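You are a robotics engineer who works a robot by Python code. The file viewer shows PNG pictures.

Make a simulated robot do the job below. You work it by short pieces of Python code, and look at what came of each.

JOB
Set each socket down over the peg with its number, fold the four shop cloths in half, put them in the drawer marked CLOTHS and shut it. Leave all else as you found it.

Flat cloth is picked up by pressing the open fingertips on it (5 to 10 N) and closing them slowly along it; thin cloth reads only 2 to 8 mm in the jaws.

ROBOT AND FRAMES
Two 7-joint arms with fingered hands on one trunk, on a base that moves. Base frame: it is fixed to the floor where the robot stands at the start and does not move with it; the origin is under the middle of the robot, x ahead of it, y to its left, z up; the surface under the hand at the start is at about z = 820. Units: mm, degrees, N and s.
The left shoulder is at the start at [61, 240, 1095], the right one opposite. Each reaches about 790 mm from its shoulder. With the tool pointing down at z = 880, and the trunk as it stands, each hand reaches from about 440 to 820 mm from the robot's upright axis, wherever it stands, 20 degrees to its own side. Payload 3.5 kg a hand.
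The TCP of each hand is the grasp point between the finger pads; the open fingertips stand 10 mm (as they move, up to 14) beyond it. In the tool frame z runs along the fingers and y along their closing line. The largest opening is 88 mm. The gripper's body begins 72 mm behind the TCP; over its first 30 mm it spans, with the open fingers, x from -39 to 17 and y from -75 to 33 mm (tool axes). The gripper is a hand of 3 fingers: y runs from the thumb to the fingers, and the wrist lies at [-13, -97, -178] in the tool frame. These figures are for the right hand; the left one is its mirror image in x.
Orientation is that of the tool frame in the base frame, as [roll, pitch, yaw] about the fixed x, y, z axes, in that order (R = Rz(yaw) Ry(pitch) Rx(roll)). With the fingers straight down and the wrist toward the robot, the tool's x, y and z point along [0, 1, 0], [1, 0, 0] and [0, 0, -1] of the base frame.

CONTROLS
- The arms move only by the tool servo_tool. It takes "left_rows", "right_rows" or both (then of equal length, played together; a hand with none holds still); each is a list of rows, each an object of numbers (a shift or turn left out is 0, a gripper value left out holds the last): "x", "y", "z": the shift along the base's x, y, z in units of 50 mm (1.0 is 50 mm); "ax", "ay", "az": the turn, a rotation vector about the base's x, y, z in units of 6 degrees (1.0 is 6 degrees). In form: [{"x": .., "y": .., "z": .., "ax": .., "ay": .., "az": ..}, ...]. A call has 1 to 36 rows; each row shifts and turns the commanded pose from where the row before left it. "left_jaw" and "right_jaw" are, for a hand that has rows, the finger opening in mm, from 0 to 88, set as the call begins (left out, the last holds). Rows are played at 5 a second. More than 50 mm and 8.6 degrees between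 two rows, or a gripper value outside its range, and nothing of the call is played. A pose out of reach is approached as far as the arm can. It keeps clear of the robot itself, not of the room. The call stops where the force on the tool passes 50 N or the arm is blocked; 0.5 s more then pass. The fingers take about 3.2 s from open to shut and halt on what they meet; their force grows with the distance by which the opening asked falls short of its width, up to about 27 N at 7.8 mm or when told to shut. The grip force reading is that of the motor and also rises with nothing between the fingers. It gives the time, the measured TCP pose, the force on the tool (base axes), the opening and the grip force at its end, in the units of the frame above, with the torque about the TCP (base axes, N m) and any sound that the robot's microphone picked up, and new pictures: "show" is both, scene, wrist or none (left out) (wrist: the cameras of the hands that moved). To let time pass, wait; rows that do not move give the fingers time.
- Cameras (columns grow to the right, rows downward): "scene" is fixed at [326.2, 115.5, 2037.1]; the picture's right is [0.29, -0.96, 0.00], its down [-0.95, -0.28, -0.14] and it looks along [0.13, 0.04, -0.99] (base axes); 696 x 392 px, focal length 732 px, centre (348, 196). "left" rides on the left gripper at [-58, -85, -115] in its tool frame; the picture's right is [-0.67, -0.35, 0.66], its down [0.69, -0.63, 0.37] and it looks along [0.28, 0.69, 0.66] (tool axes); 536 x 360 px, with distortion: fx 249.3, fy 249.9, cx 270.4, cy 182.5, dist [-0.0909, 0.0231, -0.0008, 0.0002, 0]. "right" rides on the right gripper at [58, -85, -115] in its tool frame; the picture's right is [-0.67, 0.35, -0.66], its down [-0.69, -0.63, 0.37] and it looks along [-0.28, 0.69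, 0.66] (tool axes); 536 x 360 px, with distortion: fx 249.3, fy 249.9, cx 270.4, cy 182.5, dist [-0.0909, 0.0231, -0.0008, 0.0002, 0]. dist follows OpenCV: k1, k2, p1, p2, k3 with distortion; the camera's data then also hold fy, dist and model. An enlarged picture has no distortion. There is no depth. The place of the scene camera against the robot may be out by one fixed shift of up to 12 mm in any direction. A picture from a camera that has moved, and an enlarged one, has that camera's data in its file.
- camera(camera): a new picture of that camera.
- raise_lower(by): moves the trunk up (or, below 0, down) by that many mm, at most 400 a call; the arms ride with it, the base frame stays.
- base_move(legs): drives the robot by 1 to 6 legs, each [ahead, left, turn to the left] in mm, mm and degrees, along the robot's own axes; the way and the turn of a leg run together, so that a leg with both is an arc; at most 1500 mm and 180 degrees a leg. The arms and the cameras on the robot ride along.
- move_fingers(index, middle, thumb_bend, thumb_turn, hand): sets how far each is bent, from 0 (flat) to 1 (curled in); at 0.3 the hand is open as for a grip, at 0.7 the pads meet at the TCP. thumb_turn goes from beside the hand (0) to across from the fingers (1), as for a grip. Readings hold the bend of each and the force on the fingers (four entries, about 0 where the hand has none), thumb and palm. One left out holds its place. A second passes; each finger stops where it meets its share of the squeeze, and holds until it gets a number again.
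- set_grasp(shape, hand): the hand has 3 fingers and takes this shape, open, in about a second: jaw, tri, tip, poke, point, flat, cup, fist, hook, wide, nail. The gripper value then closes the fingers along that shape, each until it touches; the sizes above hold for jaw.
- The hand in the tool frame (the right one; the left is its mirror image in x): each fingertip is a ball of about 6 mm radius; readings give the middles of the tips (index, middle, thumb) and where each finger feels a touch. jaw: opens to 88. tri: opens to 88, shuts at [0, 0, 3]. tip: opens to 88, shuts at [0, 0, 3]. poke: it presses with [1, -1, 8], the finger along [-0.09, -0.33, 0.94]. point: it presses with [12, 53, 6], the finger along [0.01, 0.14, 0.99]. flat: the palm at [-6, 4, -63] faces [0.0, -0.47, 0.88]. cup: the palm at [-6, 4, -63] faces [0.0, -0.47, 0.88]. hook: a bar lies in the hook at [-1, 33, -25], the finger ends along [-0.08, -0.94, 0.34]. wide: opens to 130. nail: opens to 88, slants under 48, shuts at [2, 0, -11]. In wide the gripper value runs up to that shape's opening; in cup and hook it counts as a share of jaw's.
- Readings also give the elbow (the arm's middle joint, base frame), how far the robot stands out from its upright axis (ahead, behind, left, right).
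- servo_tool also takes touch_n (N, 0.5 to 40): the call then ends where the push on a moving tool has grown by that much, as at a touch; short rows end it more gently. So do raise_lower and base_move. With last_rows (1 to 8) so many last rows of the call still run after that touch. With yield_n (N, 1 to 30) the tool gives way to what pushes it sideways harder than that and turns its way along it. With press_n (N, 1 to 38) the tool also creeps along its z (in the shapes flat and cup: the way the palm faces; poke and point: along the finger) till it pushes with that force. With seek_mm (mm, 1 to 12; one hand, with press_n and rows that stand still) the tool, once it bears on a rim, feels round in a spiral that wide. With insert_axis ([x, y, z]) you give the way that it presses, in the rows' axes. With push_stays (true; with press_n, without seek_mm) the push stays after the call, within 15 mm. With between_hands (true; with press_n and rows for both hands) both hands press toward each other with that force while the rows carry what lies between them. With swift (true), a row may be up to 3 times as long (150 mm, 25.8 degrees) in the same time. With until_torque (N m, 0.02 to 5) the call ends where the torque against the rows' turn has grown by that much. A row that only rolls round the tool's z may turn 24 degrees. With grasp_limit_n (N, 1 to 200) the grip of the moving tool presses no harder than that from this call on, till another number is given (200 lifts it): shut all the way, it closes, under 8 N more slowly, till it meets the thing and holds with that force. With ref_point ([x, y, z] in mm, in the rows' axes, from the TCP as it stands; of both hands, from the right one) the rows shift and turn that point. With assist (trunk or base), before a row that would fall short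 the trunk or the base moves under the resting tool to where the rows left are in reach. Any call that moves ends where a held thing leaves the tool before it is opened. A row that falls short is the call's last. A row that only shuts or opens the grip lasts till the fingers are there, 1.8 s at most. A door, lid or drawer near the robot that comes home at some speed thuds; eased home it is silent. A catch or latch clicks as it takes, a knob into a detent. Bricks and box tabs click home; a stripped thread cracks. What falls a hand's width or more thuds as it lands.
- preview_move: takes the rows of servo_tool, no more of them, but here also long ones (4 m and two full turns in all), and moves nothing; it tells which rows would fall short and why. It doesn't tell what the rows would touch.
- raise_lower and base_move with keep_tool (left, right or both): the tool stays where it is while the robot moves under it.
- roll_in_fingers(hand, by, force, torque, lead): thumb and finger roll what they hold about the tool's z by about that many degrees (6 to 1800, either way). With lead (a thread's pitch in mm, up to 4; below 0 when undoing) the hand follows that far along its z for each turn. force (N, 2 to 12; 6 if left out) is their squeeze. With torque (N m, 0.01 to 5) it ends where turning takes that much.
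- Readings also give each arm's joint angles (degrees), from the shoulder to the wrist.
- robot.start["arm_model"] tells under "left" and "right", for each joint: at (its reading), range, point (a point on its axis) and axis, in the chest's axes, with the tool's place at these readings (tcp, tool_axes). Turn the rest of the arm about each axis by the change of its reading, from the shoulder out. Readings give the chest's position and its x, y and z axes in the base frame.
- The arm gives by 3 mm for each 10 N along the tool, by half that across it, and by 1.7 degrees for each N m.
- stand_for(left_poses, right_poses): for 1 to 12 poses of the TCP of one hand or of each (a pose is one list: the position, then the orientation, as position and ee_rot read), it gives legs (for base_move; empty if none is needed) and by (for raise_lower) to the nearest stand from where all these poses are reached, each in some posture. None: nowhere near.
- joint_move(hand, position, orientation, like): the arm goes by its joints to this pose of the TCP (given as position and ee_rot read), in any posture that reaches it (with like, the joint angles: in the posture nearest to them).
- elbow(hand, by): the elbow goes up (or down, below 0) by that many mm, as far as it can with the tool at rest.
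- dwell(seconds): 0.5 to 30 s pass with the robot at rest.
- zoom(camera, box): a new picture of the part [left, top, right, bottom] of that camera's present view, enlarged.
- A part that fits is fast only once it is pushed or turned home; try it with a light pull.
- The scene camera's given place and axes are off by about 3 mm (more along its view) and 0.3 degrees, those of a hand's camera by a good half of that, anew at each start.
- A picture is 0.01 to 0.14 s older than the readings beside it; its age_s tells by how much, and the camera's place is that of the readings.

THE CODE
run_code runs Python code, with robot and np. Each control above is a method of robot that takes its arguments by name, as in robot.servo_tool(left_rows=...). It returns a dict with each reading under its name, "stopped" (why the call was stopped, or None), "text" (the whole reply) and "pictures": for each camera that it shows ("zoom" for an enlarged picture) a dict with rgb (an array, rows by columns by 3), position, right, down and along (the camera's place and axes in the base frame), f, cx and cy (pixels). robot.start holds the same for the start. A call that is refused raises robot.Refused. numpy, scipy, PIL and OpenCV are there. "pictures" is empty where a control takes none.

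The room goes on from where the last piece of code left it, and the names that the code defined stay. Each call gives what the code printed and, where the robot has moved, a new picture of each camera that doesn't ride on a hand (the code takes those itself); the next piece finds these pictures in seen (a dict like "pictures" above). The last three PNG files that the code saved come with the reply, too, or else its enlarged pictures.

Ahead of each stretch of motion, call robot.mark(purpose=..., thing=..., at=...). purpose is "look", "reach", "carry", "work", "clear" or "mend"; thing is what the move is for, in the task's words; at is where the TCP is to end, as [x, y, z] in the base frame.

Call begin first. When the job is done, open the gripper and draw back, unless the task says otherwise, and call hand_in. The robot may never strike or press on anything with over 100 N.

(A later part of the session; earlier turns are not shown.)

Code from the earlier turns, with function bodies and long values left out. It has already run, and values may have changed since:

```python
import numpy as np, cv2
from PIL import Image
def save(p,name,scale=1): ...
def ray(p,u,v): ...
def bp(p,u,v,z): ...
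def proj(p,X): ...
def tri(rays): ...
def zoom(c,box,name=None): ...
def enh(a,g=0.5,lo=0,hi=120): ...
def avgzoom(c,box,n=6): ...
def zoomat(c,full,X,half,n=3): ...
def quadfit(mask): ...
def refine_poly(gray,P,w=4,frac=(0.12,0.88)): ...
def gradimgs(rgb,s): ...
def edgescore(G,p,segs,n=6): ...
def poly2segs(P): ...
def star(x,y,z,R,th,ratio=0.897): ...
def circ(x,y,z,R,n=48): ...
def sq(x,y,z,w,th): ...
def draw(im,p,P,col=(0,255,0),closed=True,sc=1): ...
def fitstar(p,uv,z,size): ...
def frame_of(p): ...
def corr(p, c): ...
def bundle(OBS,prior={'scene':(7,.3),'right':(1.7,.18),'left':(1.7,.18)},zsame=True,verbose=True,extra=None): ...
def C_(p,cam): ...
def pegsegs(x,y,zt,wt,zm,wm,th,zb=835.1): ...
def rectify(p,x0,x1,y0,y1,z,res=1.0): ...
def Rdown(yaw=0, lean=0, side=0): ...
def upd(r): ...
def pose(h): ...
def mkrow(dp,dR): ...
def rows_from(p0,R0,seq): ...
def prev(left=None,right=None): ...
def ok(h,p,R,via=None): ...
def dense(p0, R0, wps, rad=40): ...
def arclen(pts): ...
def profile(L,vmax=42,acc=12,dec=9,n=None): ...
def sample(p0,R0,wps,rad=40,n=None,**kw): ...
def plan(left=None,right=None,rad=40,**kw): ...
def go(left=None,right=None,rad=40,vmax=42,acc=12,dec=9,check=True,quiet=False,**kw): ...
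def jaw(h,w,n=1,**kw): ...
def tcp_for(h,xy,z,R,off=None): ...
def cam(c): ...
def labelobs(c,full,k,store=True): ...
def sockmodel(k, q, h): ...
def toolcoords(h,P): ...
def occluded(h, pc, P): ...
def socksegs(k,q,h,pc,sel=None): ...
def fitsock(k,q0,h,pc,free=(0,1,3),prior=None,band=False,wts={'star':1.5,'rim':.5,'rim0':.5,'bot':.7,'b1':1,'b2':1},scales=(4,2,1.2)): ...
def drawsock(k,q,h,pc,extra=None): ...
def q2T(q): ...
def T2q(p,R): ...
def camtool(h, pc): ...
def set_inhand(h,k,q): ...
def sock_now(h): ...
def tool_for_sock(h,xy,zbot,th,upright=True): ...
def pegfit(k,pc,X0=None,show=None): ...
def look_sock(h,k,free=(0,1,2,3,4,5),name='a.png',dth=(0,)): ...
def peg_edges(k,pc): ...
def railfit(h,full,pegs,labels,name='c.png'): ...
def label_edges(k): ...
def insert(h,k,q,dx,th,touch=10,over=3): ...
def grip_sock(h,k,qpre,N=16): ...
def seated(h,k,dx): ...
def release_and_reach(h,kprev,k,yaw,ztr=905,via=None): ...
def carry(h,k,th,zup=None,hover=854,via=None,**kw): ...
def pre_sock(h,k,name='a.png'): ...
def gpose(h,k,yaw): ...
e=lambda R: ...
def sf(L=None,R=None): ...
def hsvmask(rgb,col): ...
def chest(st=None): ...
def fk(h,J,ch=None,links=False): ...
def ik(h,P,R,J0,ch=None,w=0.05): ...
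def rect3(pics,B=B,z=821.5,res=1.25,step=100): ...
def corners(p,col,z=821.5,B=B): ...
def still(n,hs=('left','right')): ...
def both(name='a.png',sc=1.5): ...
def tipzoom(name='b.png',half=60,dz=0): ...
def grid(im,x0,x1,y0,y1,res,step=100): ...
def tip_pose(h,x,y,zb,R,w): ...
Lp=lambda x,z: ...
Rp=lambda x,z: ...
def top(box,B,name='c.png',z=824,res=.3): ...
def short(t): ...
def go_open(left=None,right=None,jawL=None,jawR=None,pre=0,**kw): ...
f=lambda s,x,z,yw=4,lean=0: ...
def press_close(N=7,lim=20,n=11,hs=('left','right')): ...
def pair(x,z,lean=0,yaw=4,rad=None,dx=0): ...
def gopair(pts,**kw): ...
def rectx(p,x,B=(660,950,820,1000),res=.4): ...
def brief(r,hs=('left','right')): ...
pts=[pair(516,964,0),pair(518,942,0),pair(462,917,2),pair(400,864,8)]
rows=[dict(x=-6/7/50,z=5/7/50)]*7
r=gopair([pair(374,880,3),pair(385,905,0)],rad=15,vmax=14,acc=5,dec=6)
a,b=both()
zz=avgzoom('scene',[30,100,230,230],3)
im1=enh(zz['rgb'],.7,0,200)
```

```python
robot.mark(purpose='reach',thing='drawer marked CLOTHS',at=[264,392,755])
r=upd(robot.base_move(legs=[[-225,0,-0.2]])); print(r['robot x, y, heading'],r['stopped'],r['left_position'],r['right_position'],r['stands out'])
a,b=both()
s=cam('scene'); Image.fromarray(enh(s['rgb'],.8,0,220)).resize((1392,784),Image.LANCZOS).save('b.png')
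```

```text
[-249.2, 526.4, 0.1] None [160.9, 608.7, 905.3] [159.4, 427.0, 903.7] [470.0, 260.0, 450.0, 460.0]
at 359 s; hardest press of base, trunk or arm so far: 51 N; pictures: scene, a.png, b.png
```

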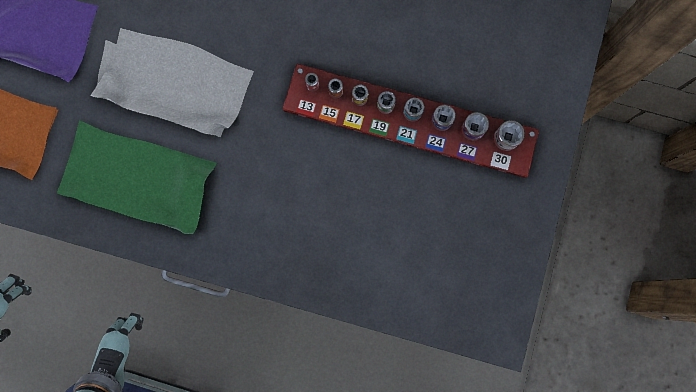

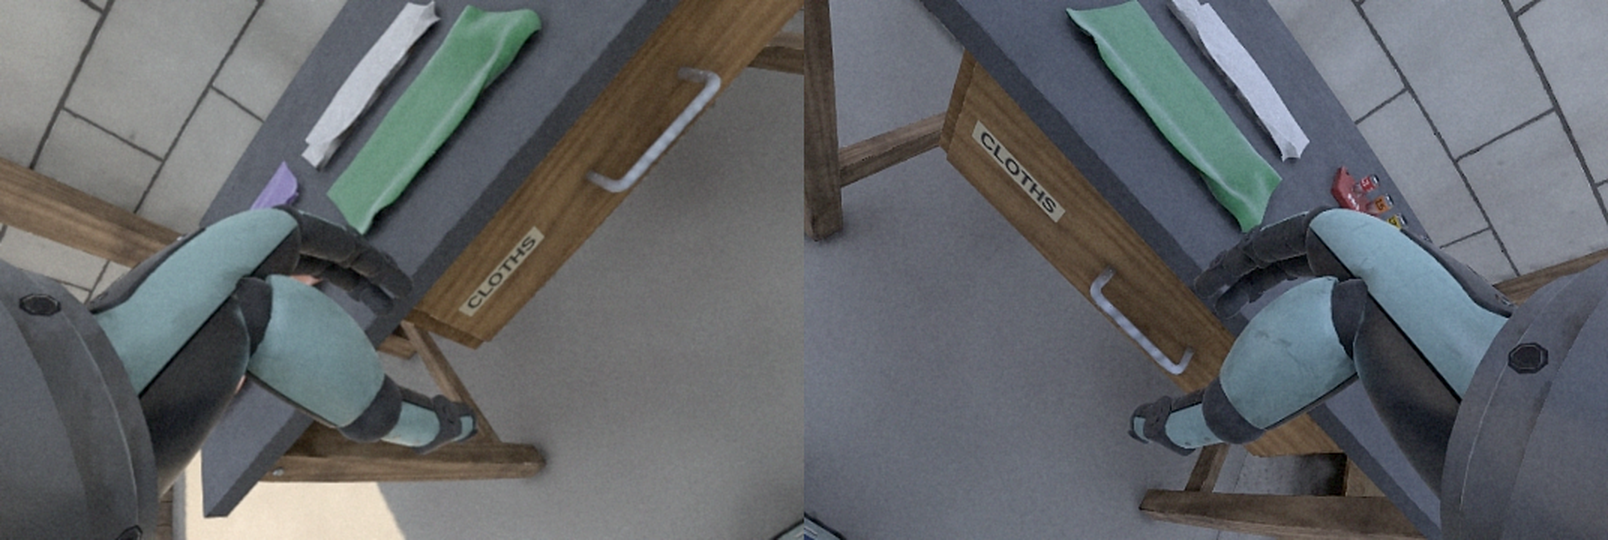

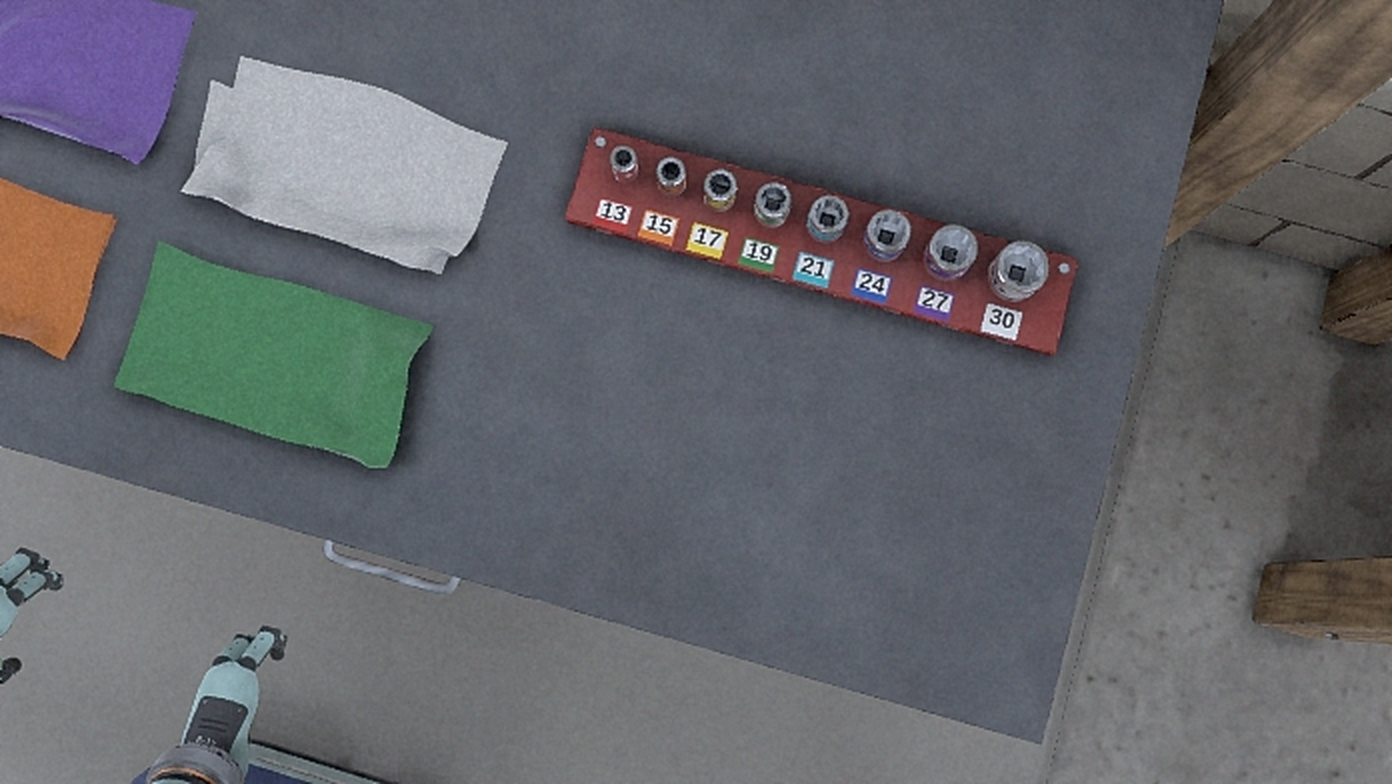

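```python
P=lambda u,v:(u/1.5,v/1.5)
Q=lambda u,v:((u-804)/1.5,v/1.5)
def tri2(items):
    A=np.zeros((3,3));B=np.zeros(3);rs=[]
    for p,(u,v) in items:
        o,d=ray(p,u,v); M=np.eye(3)-np.outer(d,d); A+=M; B+=M@o; rs.append((o,d))
    X=np.linalg.solve(A,B); return np.round(X,1),[round(float(np.linalg.norm(np.cross(X-o,d))),1) for o,d in rs]
print('left post root',tri2([(a,P(591,177)),(b,Q(1109,270))]))
print('right post root',tri2([(a,P(683,74)),(b,Q(1190,350))]))
print('bar left bend',tri2([(a,P(619,186)),(b,Q(1095,292)),(s,(330/2,554/2))]))
print('bar right bend',tri2([(a,P(715,82)),(b,Q(1178,369)),(s,(450/2,588/2))]))
print('front bottom-left',tri2([(a,P(490,342)),(b,Q(948,160))]))
print('front top-left',tri2([(a,P(418,310)),(b,Q(975,62))]))
def rectx2(p,x,B=(80,720,620,840),res=.5):
    im=rectx(p,x,B,res).copy()
    for y in range(100,720,50): 
        u=int((B[1]-y)/res); im[::4,u]=(255,255,0); cv2.putText(im,str(y),(u+2,12),0,.4,(255,255,0))
    for z in range(640,840,20):
        v=int((B[3]-z)/res); im[v,::4]=(255,255,0); cv2.putText(im,str(z),(2,v-2),0,.4,(255,255,0))
    return im
Image.fromarray(enh(np.vstack([rectx2(a,300),rectx2(b,300)]),.8,0,220)).save('c.png')
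```

```text
left post root (array([292.3, 458.8, 719.2]), [0.6, 0.6])
right post root (array([295.6, 340.7, 718. ]), [0.2, 0.2])
bar left bend (array([269.5, 452.4, 710.8]), [1.1, 1.1, 0.7])
bar right bend (array([271.4, 338.3, 712.2]), [1.9, 0.9, 1.0])
front bottom-left (array([293.6, 649.6, 644.7]), [0.7, 0.7])
front top-left (array([288.3, 649.4, 779.9]), [1.2, 1.2])
at 359 s; hardest press of base, trunk or arm so far: 51 N; pictures: c.png
```

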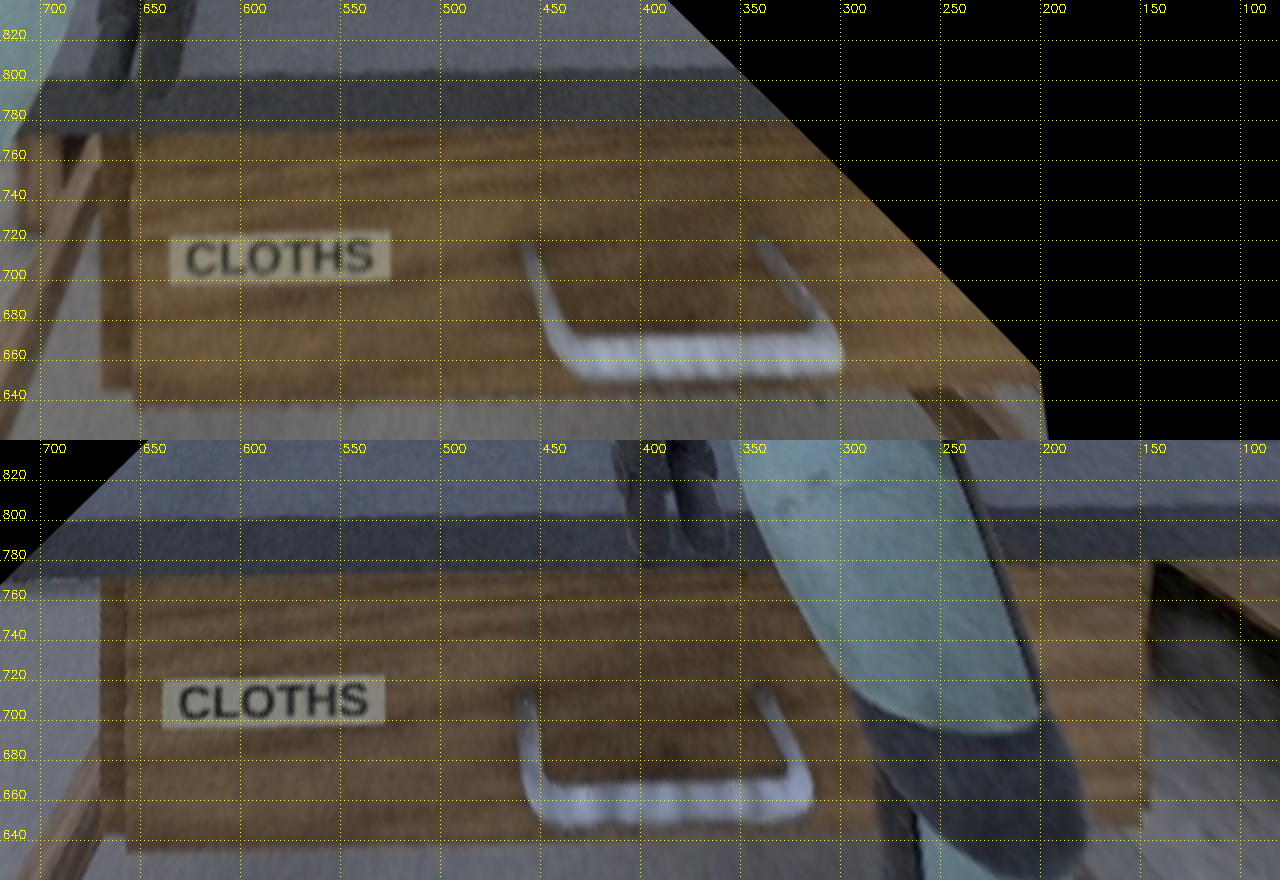

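```python
zs=C_(avgzoom('scene',[150,255,250,311],4),'scene')
Image.fromarray(enh(rect3([zs],(240,310,320,480),z=714,res=.2,step=10),.7,0,220)).save('a.png')
zr=zoomat('right',b,np.array([268,397,714.]),50,4)
im=[]
for x in (266,):
    im.append(rectx(zr,x,B=(320,480,690,745),res=.2))
Image.fromarray(enh(np.vstack(im),.7,0,220)).save('b.png')
def pv(left=None,right=None):
    return robot.preview_move(**plan(left,right,40,vmax=48,acc=48,dec=48))['text'].split('\n')[0][:420]
yl,yr=616,436
for rel in (700,720,740,760,780):
    for lean in (5,15):
        pts=[pair(400,905,0),pair(rel-249,890,lean),pair(rel-249,833,lean)]
        print(rel,lean,pv([p[0] for p in pts],[p[1] for p in pts]))
```

```text
700 5 every row is in reach
700 15 every row is in reach
720 5 every row is in reach
720 15 every row is in reach
740 5 every row is in reach
740 15 every row is in reach
760 5 every row is in reach
760 15 every row is in reach
780 5 left hand would fall short: row 10 (row 10: the arm is stretched; short by 16.0 mm and 0.0 degrees; the last pose is in reach with the trunk moved by -100.0 mm; with assist the robot looks for a place from which the rows are in reach)
780 15 every row is in reach
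at 359 s; hardest press of base, trunk or arm so far: 51 N; pictures: scene, a.png, b.png
```

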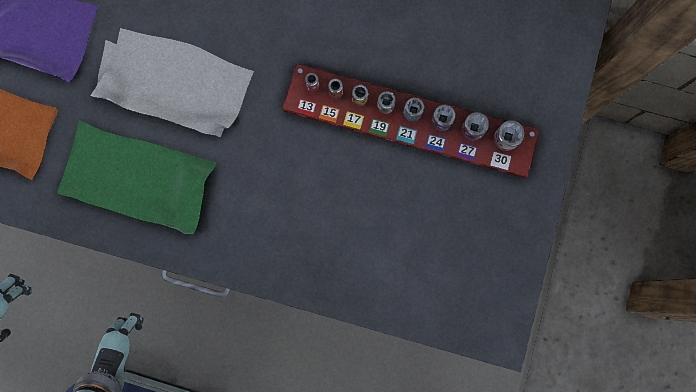

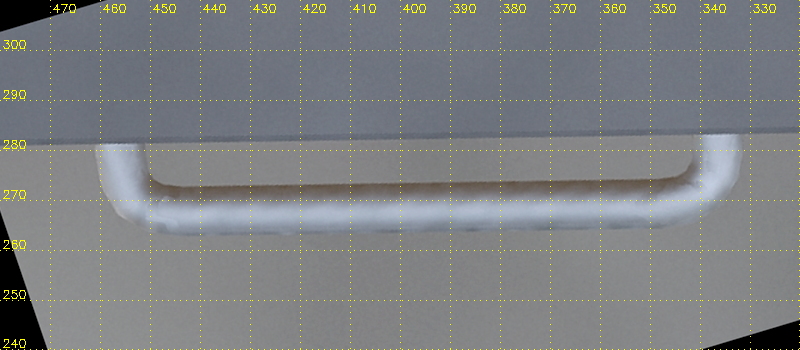

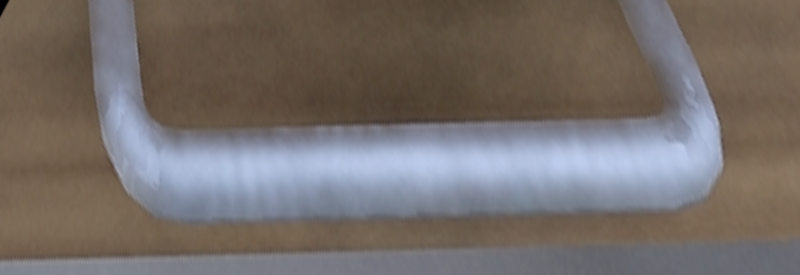

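```python
for lean in (45,60):
    Rh=Rdown(0.8,lean)
    for xe in (160,120,80,40,0):
        w=[(np.array([190,400,790.]),Rdown(0.8,lean)),(np.array([274,397,708.]),Rh),(np.array([xe,395,708.]),Rh)]
        print(lean,xe,pv(None,w)[:330])
    print(sf(R=[(np.array([274,397,708.]),Rh),(np.array([140,395,708.]),Rh),(np.array([4,393,708.]),Rh)]))
```

```text
45 160 every row is in reach
45 120 every row is in reach
45 80 every row is in reach
45 40 every row is in reach
45 0 right hand would fall short: row 12, 13 (row 12: the arm would meet the robot's body; short by 7.0 mm and 0.0 degrees; the last pose is in reach with the trunk moved by -50.0 mm; with assist the robot looks for a place from which the rows are in reach)
legs: [] by: -100.0
60 160 every row is in reach
60 120 right hand would fall short: row 12, 13 (row 12: the arm would meet the robot's body; short by 4.0 mm and 0.0 degrees; the last pose is in reach with the trunk moved by -50.0 mm; with assist the robot looks for a place from which the rows are in reach)
60 80 right hand would fall short: row 12, 13 (row 12: the arm would meet the robot's body; short by 43.0 mm and 0.0 degrees; the last pose is in reach with the trunk moved by -50.0 mm; with assist the robot looks for a place from which the rows are in reach)
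60 40 right hand would fall short: row 12, 13, 14 (row 12: the arm would meet the robot's body; short by 35.0 mm and 0.0 degrees; the last pose is in reach with the trunk moved by -100.0 mm; with assist the robot looks for a place from which the rows are in reach)
60 0 right hand would fall short: row 12, 13, 14, 15 (row 12: the arm would meet the robot's body; short by 31.0 mm and 0.0 degrees; no clear posture reaches the last pose from here; it does with the base 71.0 mm ahead and 71.0 to the left and the trunk moved by -150.0; it does with the tool turned by [0.0, 30.0, 0.0] degrees about t
legs: [[0.0, 75.0, 0.0]] by: -100.0
at 359 s; hardest press of base, trunk or arm so far: 51 N; pictures: scene
```

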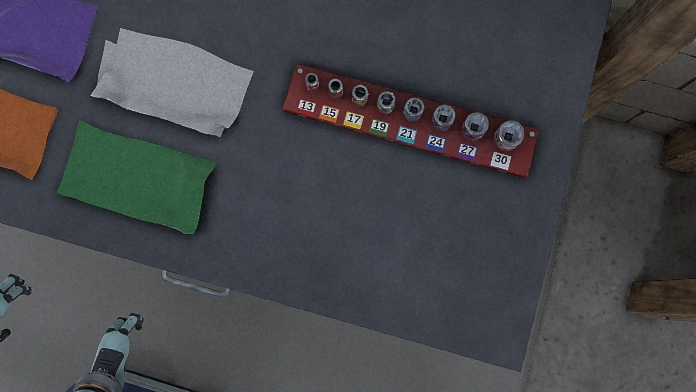

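```python
robot.mark(purpose='reach',thing='drawer marked CLOTHS',at=[271,397,709])
Rh=Rdown(0.8,45)
r=go_open(right=[(np.array([168,405,812.]),Rdown(2,34)),(np.array([243,397,736.]),Rh)],jawR=34,rad=50,vmax=24,acc=8,dec=5)
b=cam('right'); p0,R0_=pose('right')
z=zoomat('right',b,np.array([262,397,716.]),75,3); Image.fromarray(enh(z['rgb'],.7,0,220)).resize((z['rgb'].shape[1]*2,z['rgb'].shape[0]*2),Image.LANCZOS).save('a.png')
Image.fromarray(enh(rectx(b,268.5,B=(320,480,680,745),res=.2),.7,0,220)).save('b.png')
```

```text
t 362.8 stopped: None
  right [242.5, 397.6, 735.8] [135.0, 0.1, 90.7] F [-0.8, -0.8, 0.7] w 34.6 gf 0.0 J [22.5, 35.7, -55.1, 111.6, -34.5, -73.4, 109.6]
  > right joints allow a turn about the tool's z of: [70.0, -150.0]
  > hardest press of base, trunk or arm so far: 51 N
  > stops so far: 1
  elbows [91.0, 899.0, 995.0] [-94.0, 135.0, 836.0]
at 363 s; hardest press of base, trunk or arm so far: 51 N; pictures: scene, a.png, b.png
```

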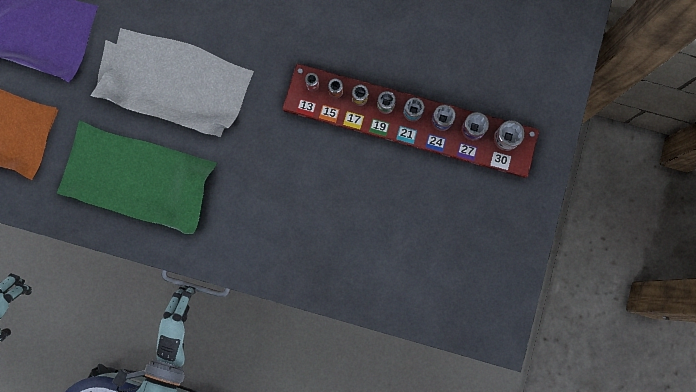

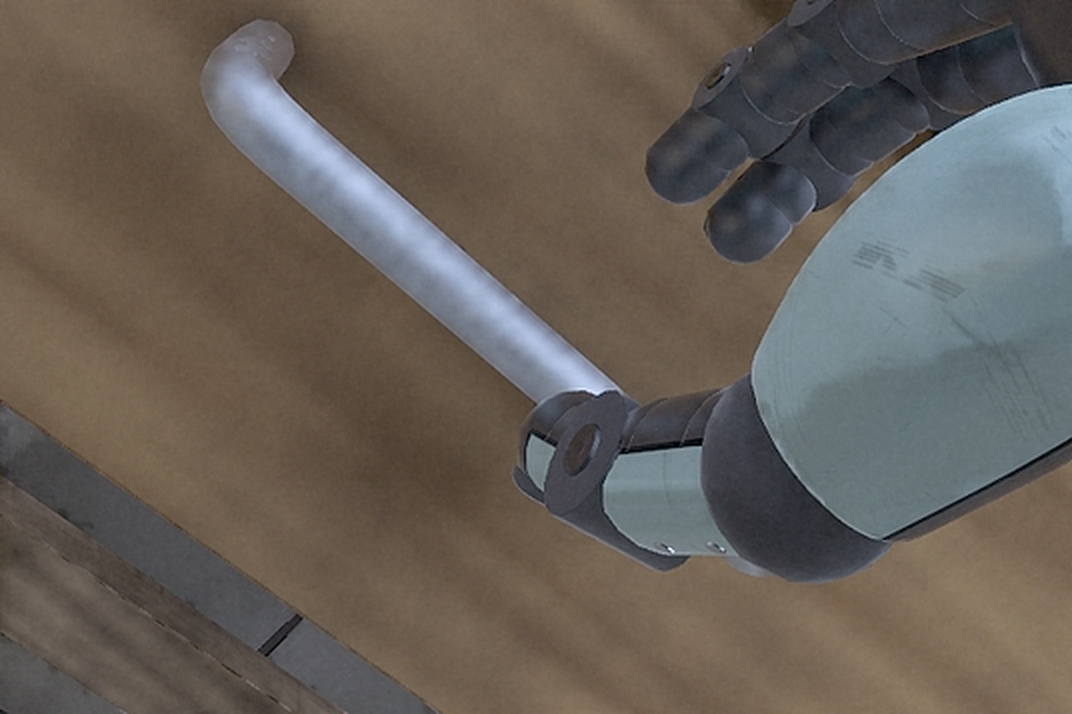

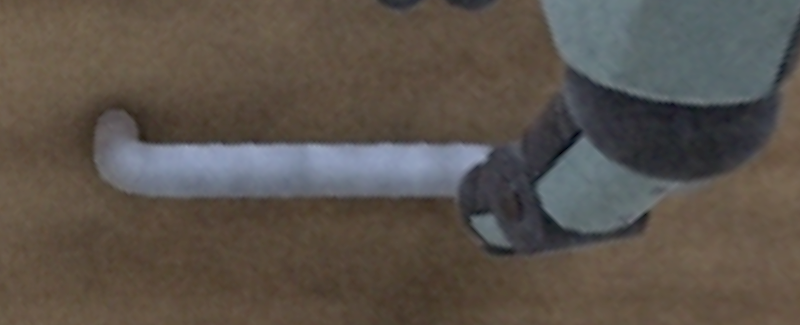

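```python
r=go(right=[(np.array([269.5,397,710.]),Rh)],vmax=6,acc=4,dec=3,touch_n=8)
rows=[dict(x=0)]*2+[dict(x=1/50,z=-1/50)]*3+[dict(x=0)]*4
r=upd(robot.servo_tool(right_rows=rows,right_jaw=0,grasp_limit_n=30)); brief(r,['right']); print(r['right_fingertips'],r['right_finger forces'])
b=cam('right'); z=zoomat('right',b,np.array([268,397,712.]),60,3); Image.fromarray(enh(z['rgb'],.7,0,220)).resize((z['rgb'].shape[1]*2,z['rgb'].shape[0]*2),Image.LANCZOS).save('a.png')
```

```text
t 364.8 stopped: None
  right [269.2, 396.7, 710.2] [135.0, 0.1, 90.7] F [-0.6, -0.2, 0.6] w 34.6 gf 0.0 J [25.9, 34.0, -56.0, 102.5, -36.8, -69.6, 114.1]
  > right joints allow a turn about the tool's z of: [70.0, -150.0]
  > hardest press of base, trunk or arm so far: 51 N
  > stops so far: 1
  elbows [90.0, 899.0, 995.0] [-77.0, 145.0, 836.0]
t 368.6 stopped: None
  right [273.0, 396.3, 704.8] [134.9, 0.0, 90.7] F [-2.0, -0.1, -5.1] w 2.0 gf 26.7 J [26.2, 33.5, -56.1, 100.9, -37.8, -69.0, 115.1]
  > right joints allow a turn about the tool's z of: [70.0, -150.0]
  > hardest press of base, trunk or arm so far: 51 N
  > stops so far: 1
  elbows [91.0, 899.0, 996.0] [-75.0, 148.0, 835.0]
[[4.9, 0.8, 1.2], [-8.9, 1.1, 0.2], [0.4, -4.4, 1.4]] [13.0, 2.7, 0.0, 0.0, 24.2, 0.0]
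at 369 s; hardest press of base, trunk or arm so far: 51 N; pictures: scene, a.png
```

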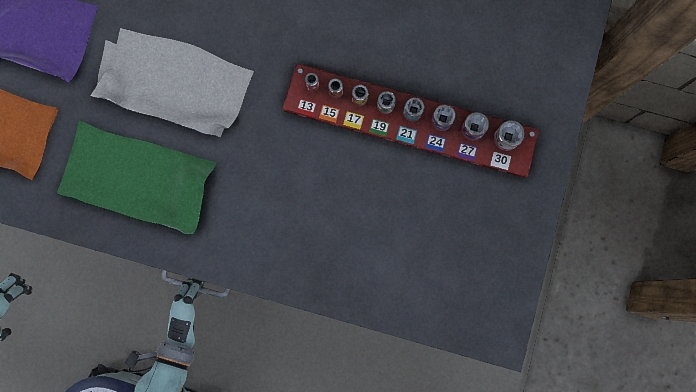

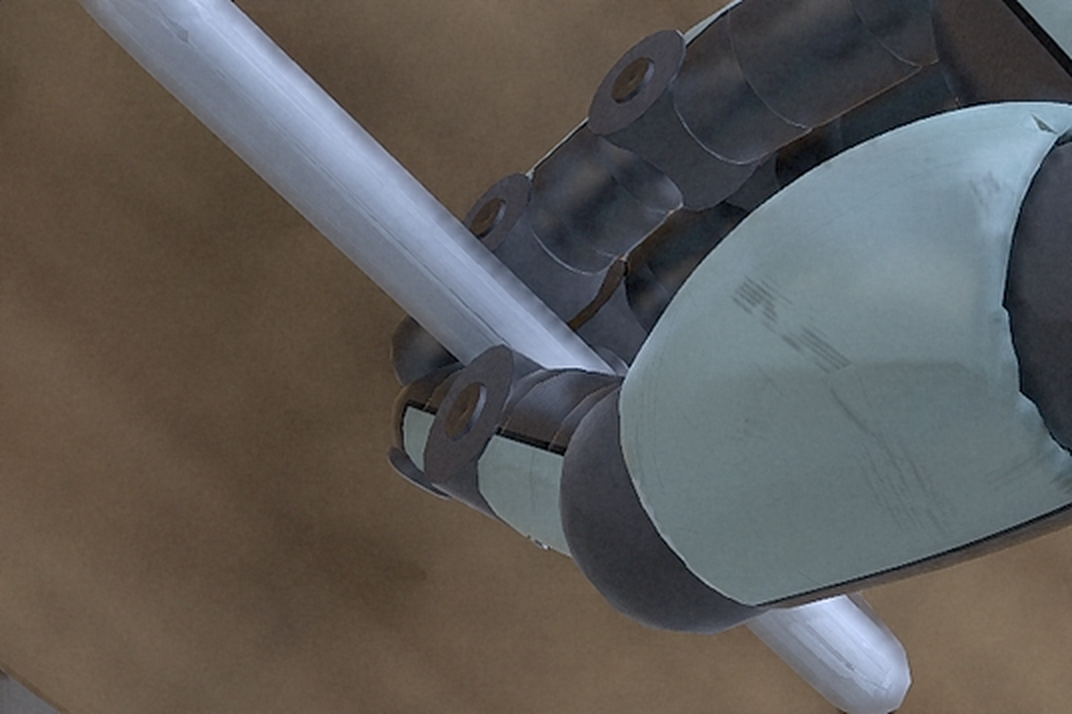

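```python
robot.mark(purpose='work',thing='drawer marked CLOTHS',at=[10,392,707])
st=[3,7,11,14,16,16,16,16,16,16,16,14,10,5]
rows=[dict(x=-s_/50,y=-0.015*s_/50,z=(1/50 if i<2 else 0)) for i,s_ in enumerate(st)]
print(robot.preview_move(right_rows=rows)['text'][:100])
r=upd(robot.servo_tool(right_rows=rows,yield_n=10)); brief(r,['right']); print(r['right_fingertips'])
a,b=both()
s=cam('scene'); Image.fromarray(enh(s['rgb'],.8,0,220)).resize((1392,784),Image.LANCZOS).save('b.png')
```

```text
every row is in reach
right fingertips at the last pose, as now bent (base frame): [[98.0, 399.0, 70
t 371.8 stopped: None
  right [98.2, 393.2, 704.4] [133.9, 0.0, 90.7] F [0.8, -3.0, -4.8] w 1.0 gf 27.1 J [2.0, 36.7, -62.7, 118.2, -57.6, -78.3, 119.0]
  > right joints allow a turn about the tool's z of: [60.0, -210.0]
  > hardest press of base, trunk or arm so far: 51 N
  > stops so far: 1
  elbows [90.0, 899.0, 995.0] [-208.0, 123.0, 833.0]
[[5.8, 2.2, 1.2], [-6.7, 1.2, 1.6], [1.3, -3.2, 0.7]]
at 372 s; hardest press of base, trunk or arm so far: 51 N; pictures: scene, a.png, b.png
```

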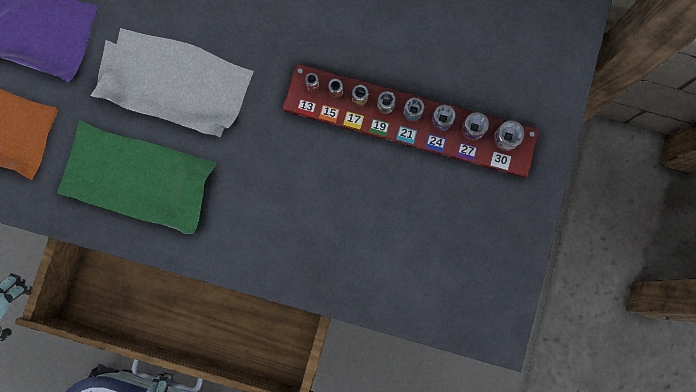

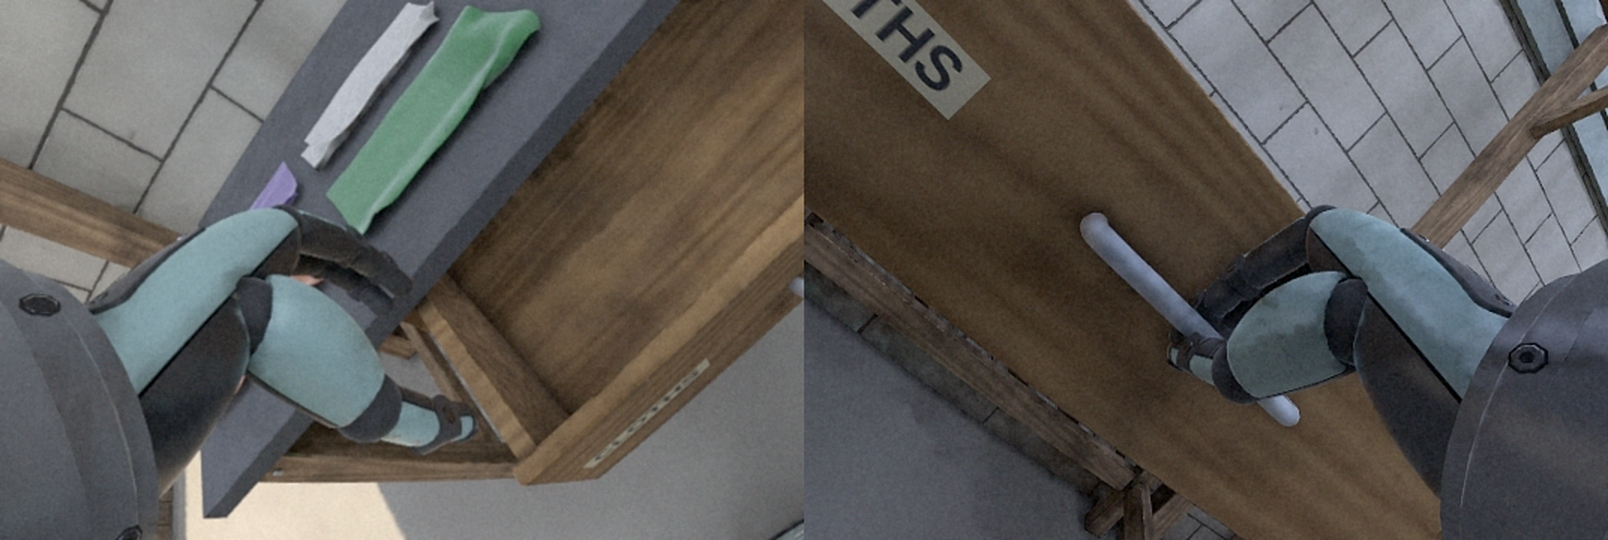

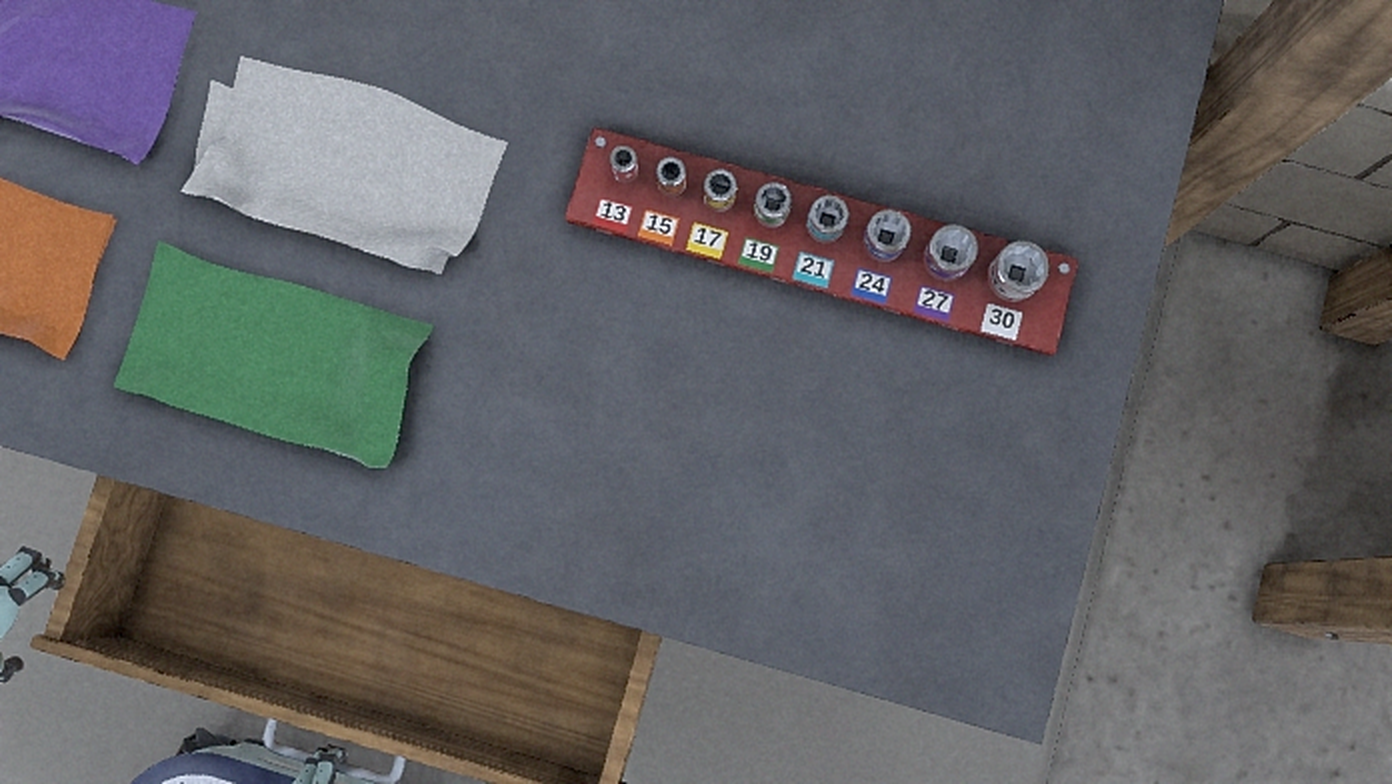

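```python
for n in (19,18,17,16,15,14):
    rows=[dict(x=-5/50,y=-0.025*5/50,ay=(0.25/6)) for i in range(n)]
    t=robot.preview_move(right_rows=rows)['text'].split('\n')[0]; print(n,t[:200])
    if t.startswith('every'): break
r=upd(robot.servo_tool(right_rows=rows,touch_n=14)); brief(r,['right']); print(r['right_fingertips'],r['chest position'])
a,b=both()
s=cam('scene'); Image.fromarray(enh(s['rgb'],.8,0,220)).resize((1392,784),Image.LANCZOS).save('b.png')
```

```text
19 right hand would fall short: row 15, 16, 17, 18, 19 (row 15: the arm would meet the robot's body; short by 5.0 mm and 0.0 degrees; the last pose is in reach with the trunk moved by -50.0 mm; with assi
18 right hand would fall short: row 15, 16, 17, 18 (row 15: the arm would meet the robot's body; short by 5.0 mm and 0.0 degrees; the last pose is in reach with the trunk moved by -50.0 mm; with assist t
17 right hand would fall short: row 15, 16, 17 (row 15: the arm would meet the robot's body; short by 5.0 mm and 0.0 degrees; the last pose is in reach with the trunk moved by -50.0 mm; with assist the r
16 right hand would fall short: row 15, 16 (row 15: the arm would meet the robot's body; short by 5.0 mm and 0.0 degrees; the last pose is in reach with the trunk moved by -50.0 mm; with assist the robot
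15 right hand would fall short: row 15 (row 15: the arm would meet the robot's body; short by 5.0 mm and 0.0 degrees; the last pose is in reach with the trunk moved by -50.0 mm; with assist the robot loo
14 every row is in reach
t 375.0 stopped: None
  right [28.4, 391.9, 704.0] [137.4, 0.0, 90.8] F [2.8, -2.3, -4.0] w 0.7 gf 26.7 J [-6.3, 38.9, -67.4, 122.8, -62.2, -81.9, 120.1]
  > right joints allow a turn about the tool's z of: [0.0, 0.0]
  > hardest press of base, trunk or arm so far: 51 N
  > stops so far: 1
  elbows [90.0, 899.0, 995.0] [-253.0, 114.0, 848.0]
[[5.8, 2.2, 1.2], [-6.7, 1.2, 1.6], [1.3, -3.2, 0.7]] [-214.7, 522.1, 1095.0]
at 375 s; hardest press of base, trunk or arm so far: 51 N; pictures: scene, a.png, b.png
```

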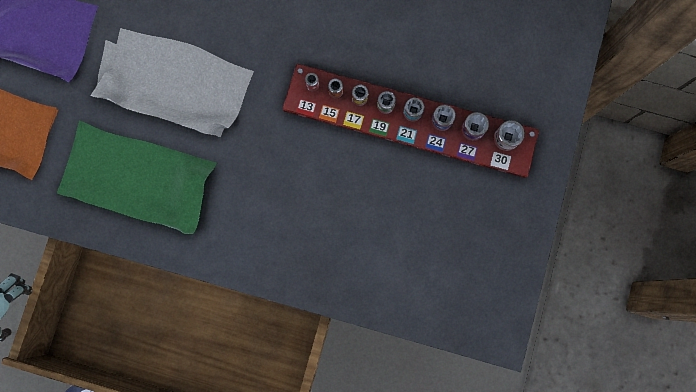

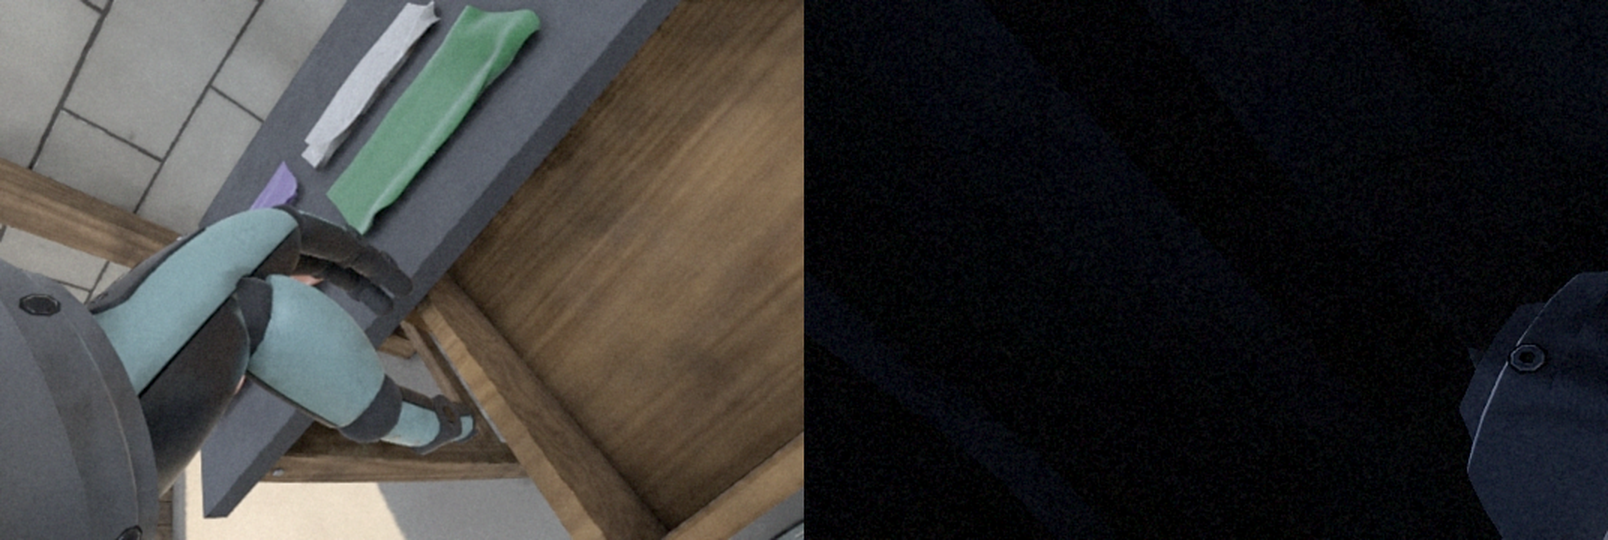

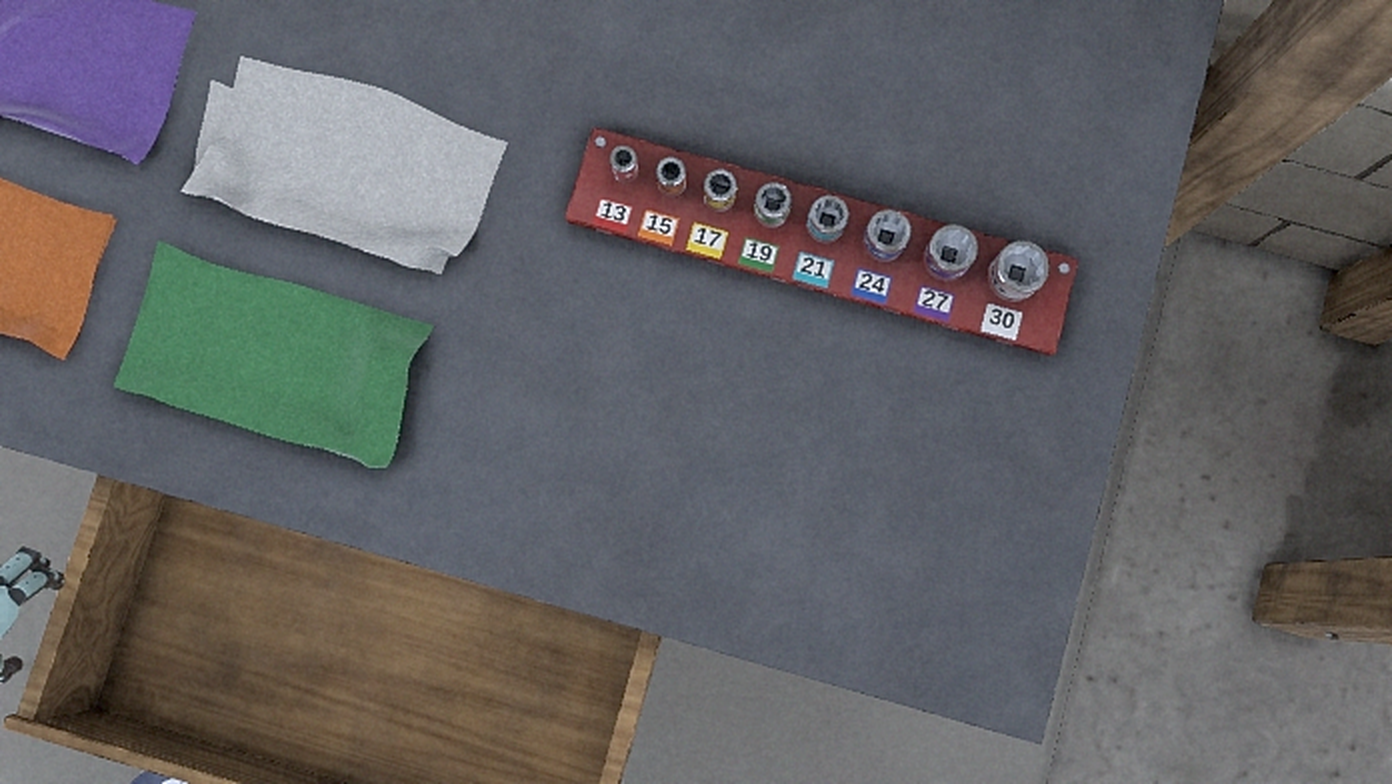

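```python
print('floor corner front-left (scene, z=655)',bp(s,99/2,708/2,655), ' inner wall top',bp(s,40/2,722/2,780))
print('floor at table edge left',bp(s,164/2,497/2,655),'wall top inner at edge',bp(s,115/2,482/2,780),'outer',bp(s,98/2,478/2,780))
print('right wall inner top',bp(s,642/2,630/2,780),bp(s,600/2,780/2,780),'outer',bp(s,661/2,636/2,780))
print('front outer top-left',bp(s,5/2,724/2,787),bp(s,8/2,716/2,787))
# floor/wall line seen by left camera and scene -> height
for z in (645,655,665,675):
    print(z,np.round(bp(a,665/1.5,525/1.5,z)),np.round(bp(a,470/1.5,285/1.5,z)),'|',np.round(bp(s,99/2,708/2,z)),np.round(bp(s,164/2,497/2,z)))
for z in (770,780,790):
    print(z,np.round(bp(a,590/1.5,520/1.5,z)),np.round(bp(a,436/1.5,305/1.5,z)),'|',np.round(bp(s,40/2,718/2,z)),np.round(bp(s,115/2,482/2,z)))
p0,R0_=pose('right')
for w in ([(p0+[-7,0,8],Rdown(.8,42)),(p0+[-14,0,45],Rdown(.8,35)),(p0+[-5,0,110],Rdown(2,20)),(np.array([100,420,880.]),Rdown(4,5)),(np.array([159,430,904.]),Rdown(4,0))],
          [(p0+[-7,0,8],Rdown(.8,42)),(p0+[-10,0,45],Rdown(.8,38)),(p0+[0,0,100],Rdown(2,38)),(np.array([110,420,860.]),Rdown(4,20)),(np.array([170,430,904.]),Rdown(4,3))],
          [(p0+[-7,-4,8],Rdown(.8,42)),(p0+[-12,-25,45],Rdown(.8,38)),(p0+[0,-50,100],Rdown(2,38)),(np.array([110,370,860.]),Rdown(4,20)),(np.array([170,430,904.]),Rdown(4,3))]):
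    print(robot.preview_move(**plan(None,w,15,vmax=15,acc=5,dec=8))['text'].split('\n')[0][:300])
```

```text
floor corner front-left (scene, z=655) [ 70.46346722 627.54590263 655.        ]  inner wall top [ 68.34257827 625.51330527 780.        ]
floor at table edge left [273.29588196 635.51515588 655.        ] wall top inner at edge [278.30637286 633.89256284 780.        ] outer [277.33982045 649.22061226 780.        ]
right wall inner top [288.48406847 159.49876046 780.        ] [159.26177494 156.94282457 780.        ] outer [288.31067408 142.51453328 780.        ]
front outer top-left [ 59.73367468 650.41816448 787.        ] [ 66.65700827 650.30593295 787.        ]
645 [ 71. 630. 645.] [371. 623. 645.] | [ 69. 631. 645.] [273. 639. 645.]
655 [ 71. 628. 655.] [363. 621. 655.] | [ 70. 628. 655.] [273. 636. 655.]
665 [ 71. 626. 665.] [355. 619. 665.] | [ 72. 624. 665.] [274. 632. 665.]
675 [ 71. 624. 675.] [347. 618. 675.] | [ 74. 620. 675.] [274. 628. 675.]
770 [ 92. 635. 770.] [284. 635. 770.] | [ 69. 631. 770.] [278. 638. 770.]
780 [ 91. 632. 780.] [275. 632. 780.] | [ 71. 627. 780.] [278. 634. 780.]
790 [ 90. 629. 790.] [267. 629. 790.] | [ 73. 623. 790.] [279. 630. 790.]
right hand would fall short: row 7, 8, 9, 10, 11, 12, 13, 14, 15, 16, 17, 18, 19, 20, 21, 22 (row 7: joint 4 at its end (1 is at the shoulder); short by 12.0 mm and 3.0 degrees; another posture of the arm reaches the last pose; with assist the robot looks for a place from which the rows are in reach
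right hand would fall short: row 8, 9, 10, 11, 12, 13, 14, 15, 16, 17, 18, 19, 20, 21, 22 (row 8: joint 4 at its end (1 is at the shoulder); short by 13.0 mm and 1.0 degrees; another posture of the arm reaches the last pose; with assist the robot looks for a place from which the rows are in reach)
right hand would fall short: row 1, 8, 9, 10, 11, 12, 13, 14, 15, 16, 17, 18, 19, 20, 21, 22, 23 (row 1: the arm would meet the robot's body; short by 4.0 mm and 0.0 degrees; another posture of the arm reaches the last pose; with assist the robot looks for a place from which the rows are in reach)
at 375 s; hardest press of base, trunk or arm so far: 51 N; pictures: scene
```

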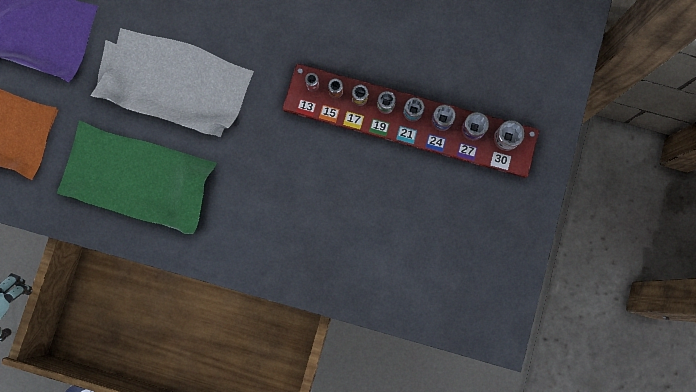

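```python
def T(w,**k): return robot.preview_move(**plan(None,w,12,vmax=15,acc=5,dec=8))['text'].split('\n')[0][:170]
for l1,l2,dy in ((42,42,0),(45,50,0),(42,45,-40),(42,45,-90),(42,50,30),(42,55,-60)):
    w=[(p0+[-7,0,8],Rdown(.8,42)),(p0+[-8,dy*.3,45],Rdown(.8,l1)),(np.array([26,392+dy,815.]),Rdown(2,l2)),(np.array([130,410,850.]),Rdown(4,30)),(np.array([200,430,900.]),Rdown(4,3))]
    print(l1,l2,dy,T(w))
```

```text
42 42 0 right hand would fall short: row 9, 10, 11, 12, 13, 14, 15, 16, 17, 18, 19, 20, 21, 22, 23, 24, 25, 26, 27 (row 9: joint 4 at its end (1 is at the shoulder); short by 13.
45 50 0 right hand would fall short: row 10, 11, 12, 13, 14, 15, 16, 17, 18, 19, 20, 21, 22, 23, 24, 25, 26, 27 (row 10: joint 4 at its end (1 is at the shoulder); short by 5.0 m
42 45 -40 right hand would fall short: row 9, 10, 11, 12, 13, 14, 15, 16, 17, 18, 19, 20, 21, 22, 23, 24, 25, 26, 27, 28 (row 9: joint 4 at its end (1 is at the shoulder); short by
42 45 -90 right hand would fall short: row 10, 11, 12, 13, 14, 15, 16, 17, 18, 19, 20, 21, 22, 23, 24, 25, 26, 27, 28, 29, 30, 31, 32 (row 10: joint 4 at its end (1 is at the shoul
42 50 30 right hand would fall short: row 11, 12, 13, 14, 15, 16, 17, 18, 19, 20, 21, 22, 23, 24, 25, 26 (row 11: the arm would meet the robot's body; short by 14.0 mm and 3.0 deg
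42 55 -60 right hand would fall short: row 12, 13, 14, 15, 16, 17, 18, 19, 20, 21, 22, 23, 24, 25, 26, 27, 28, 29, 30 (row 12: joint 4 at its end (1 is at the shoulder); short by 1
at 375 s; hardest press of base, trunk or arm so far: 51 N; pictures: scene
```

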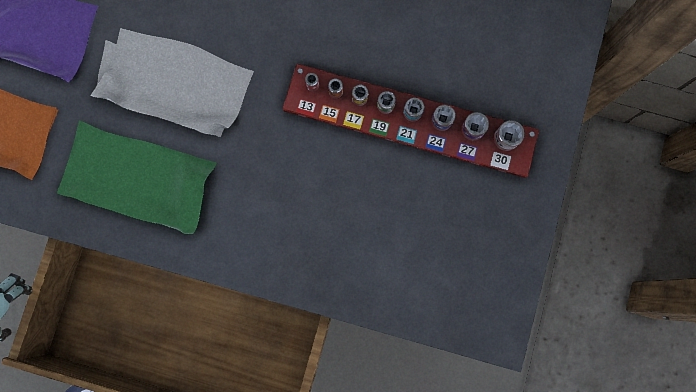

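```python
robot.mark(purpose='clear',thing='drawer marked CLOTHS',at=[80,425,905])
rows=[dict(x=0)]*3+[dict(x=-1.5/50,z=1.5/50)]*4+[dict(x=-1/50,z=4/50),dict(x=-1/50,z=8/50),dict(x=-1/50,z=8/50)]
print(robot.preview_move(right_rows=rows)['text'].split('\n')[0][:200])
r=upd(robot.servo_tool(right_rows=rows,right_jaw=40)); brief(r,['right'])
s=cam('scene'); print(bp(s,5/2,724/2,787)); Image.fromarray(enh(s['rgb'],.8,0,220)).resize((1392,784),Image.LANCZOS).save('b.png')
```

```text
every row is in reach
t 380.0 stopped: None
  right [17.9, 392.7, 731.9] [137.5, 0.0, 90.9] F [-0.1, 0.3, 2.2] w 40.3 gf 0.1 J [-8.5, 40.1, -68.0, 129.0, -62.1, -82.6, 115.6]
  > right joints allow a turn about the tool's z of: [0.0, 0.0]
  > hardest press of base, trunk or arm so far: 51 N
  > stops so far: 1
  elbows [90.0, 899.0, 994.0] [-264.0, 110.0, 854.0]
[ 59.73367468 650.41816448 787.        ]
at 380 s; hardest press of base, trunk or arm so far: 51 N; pictures: scene, b.png
```

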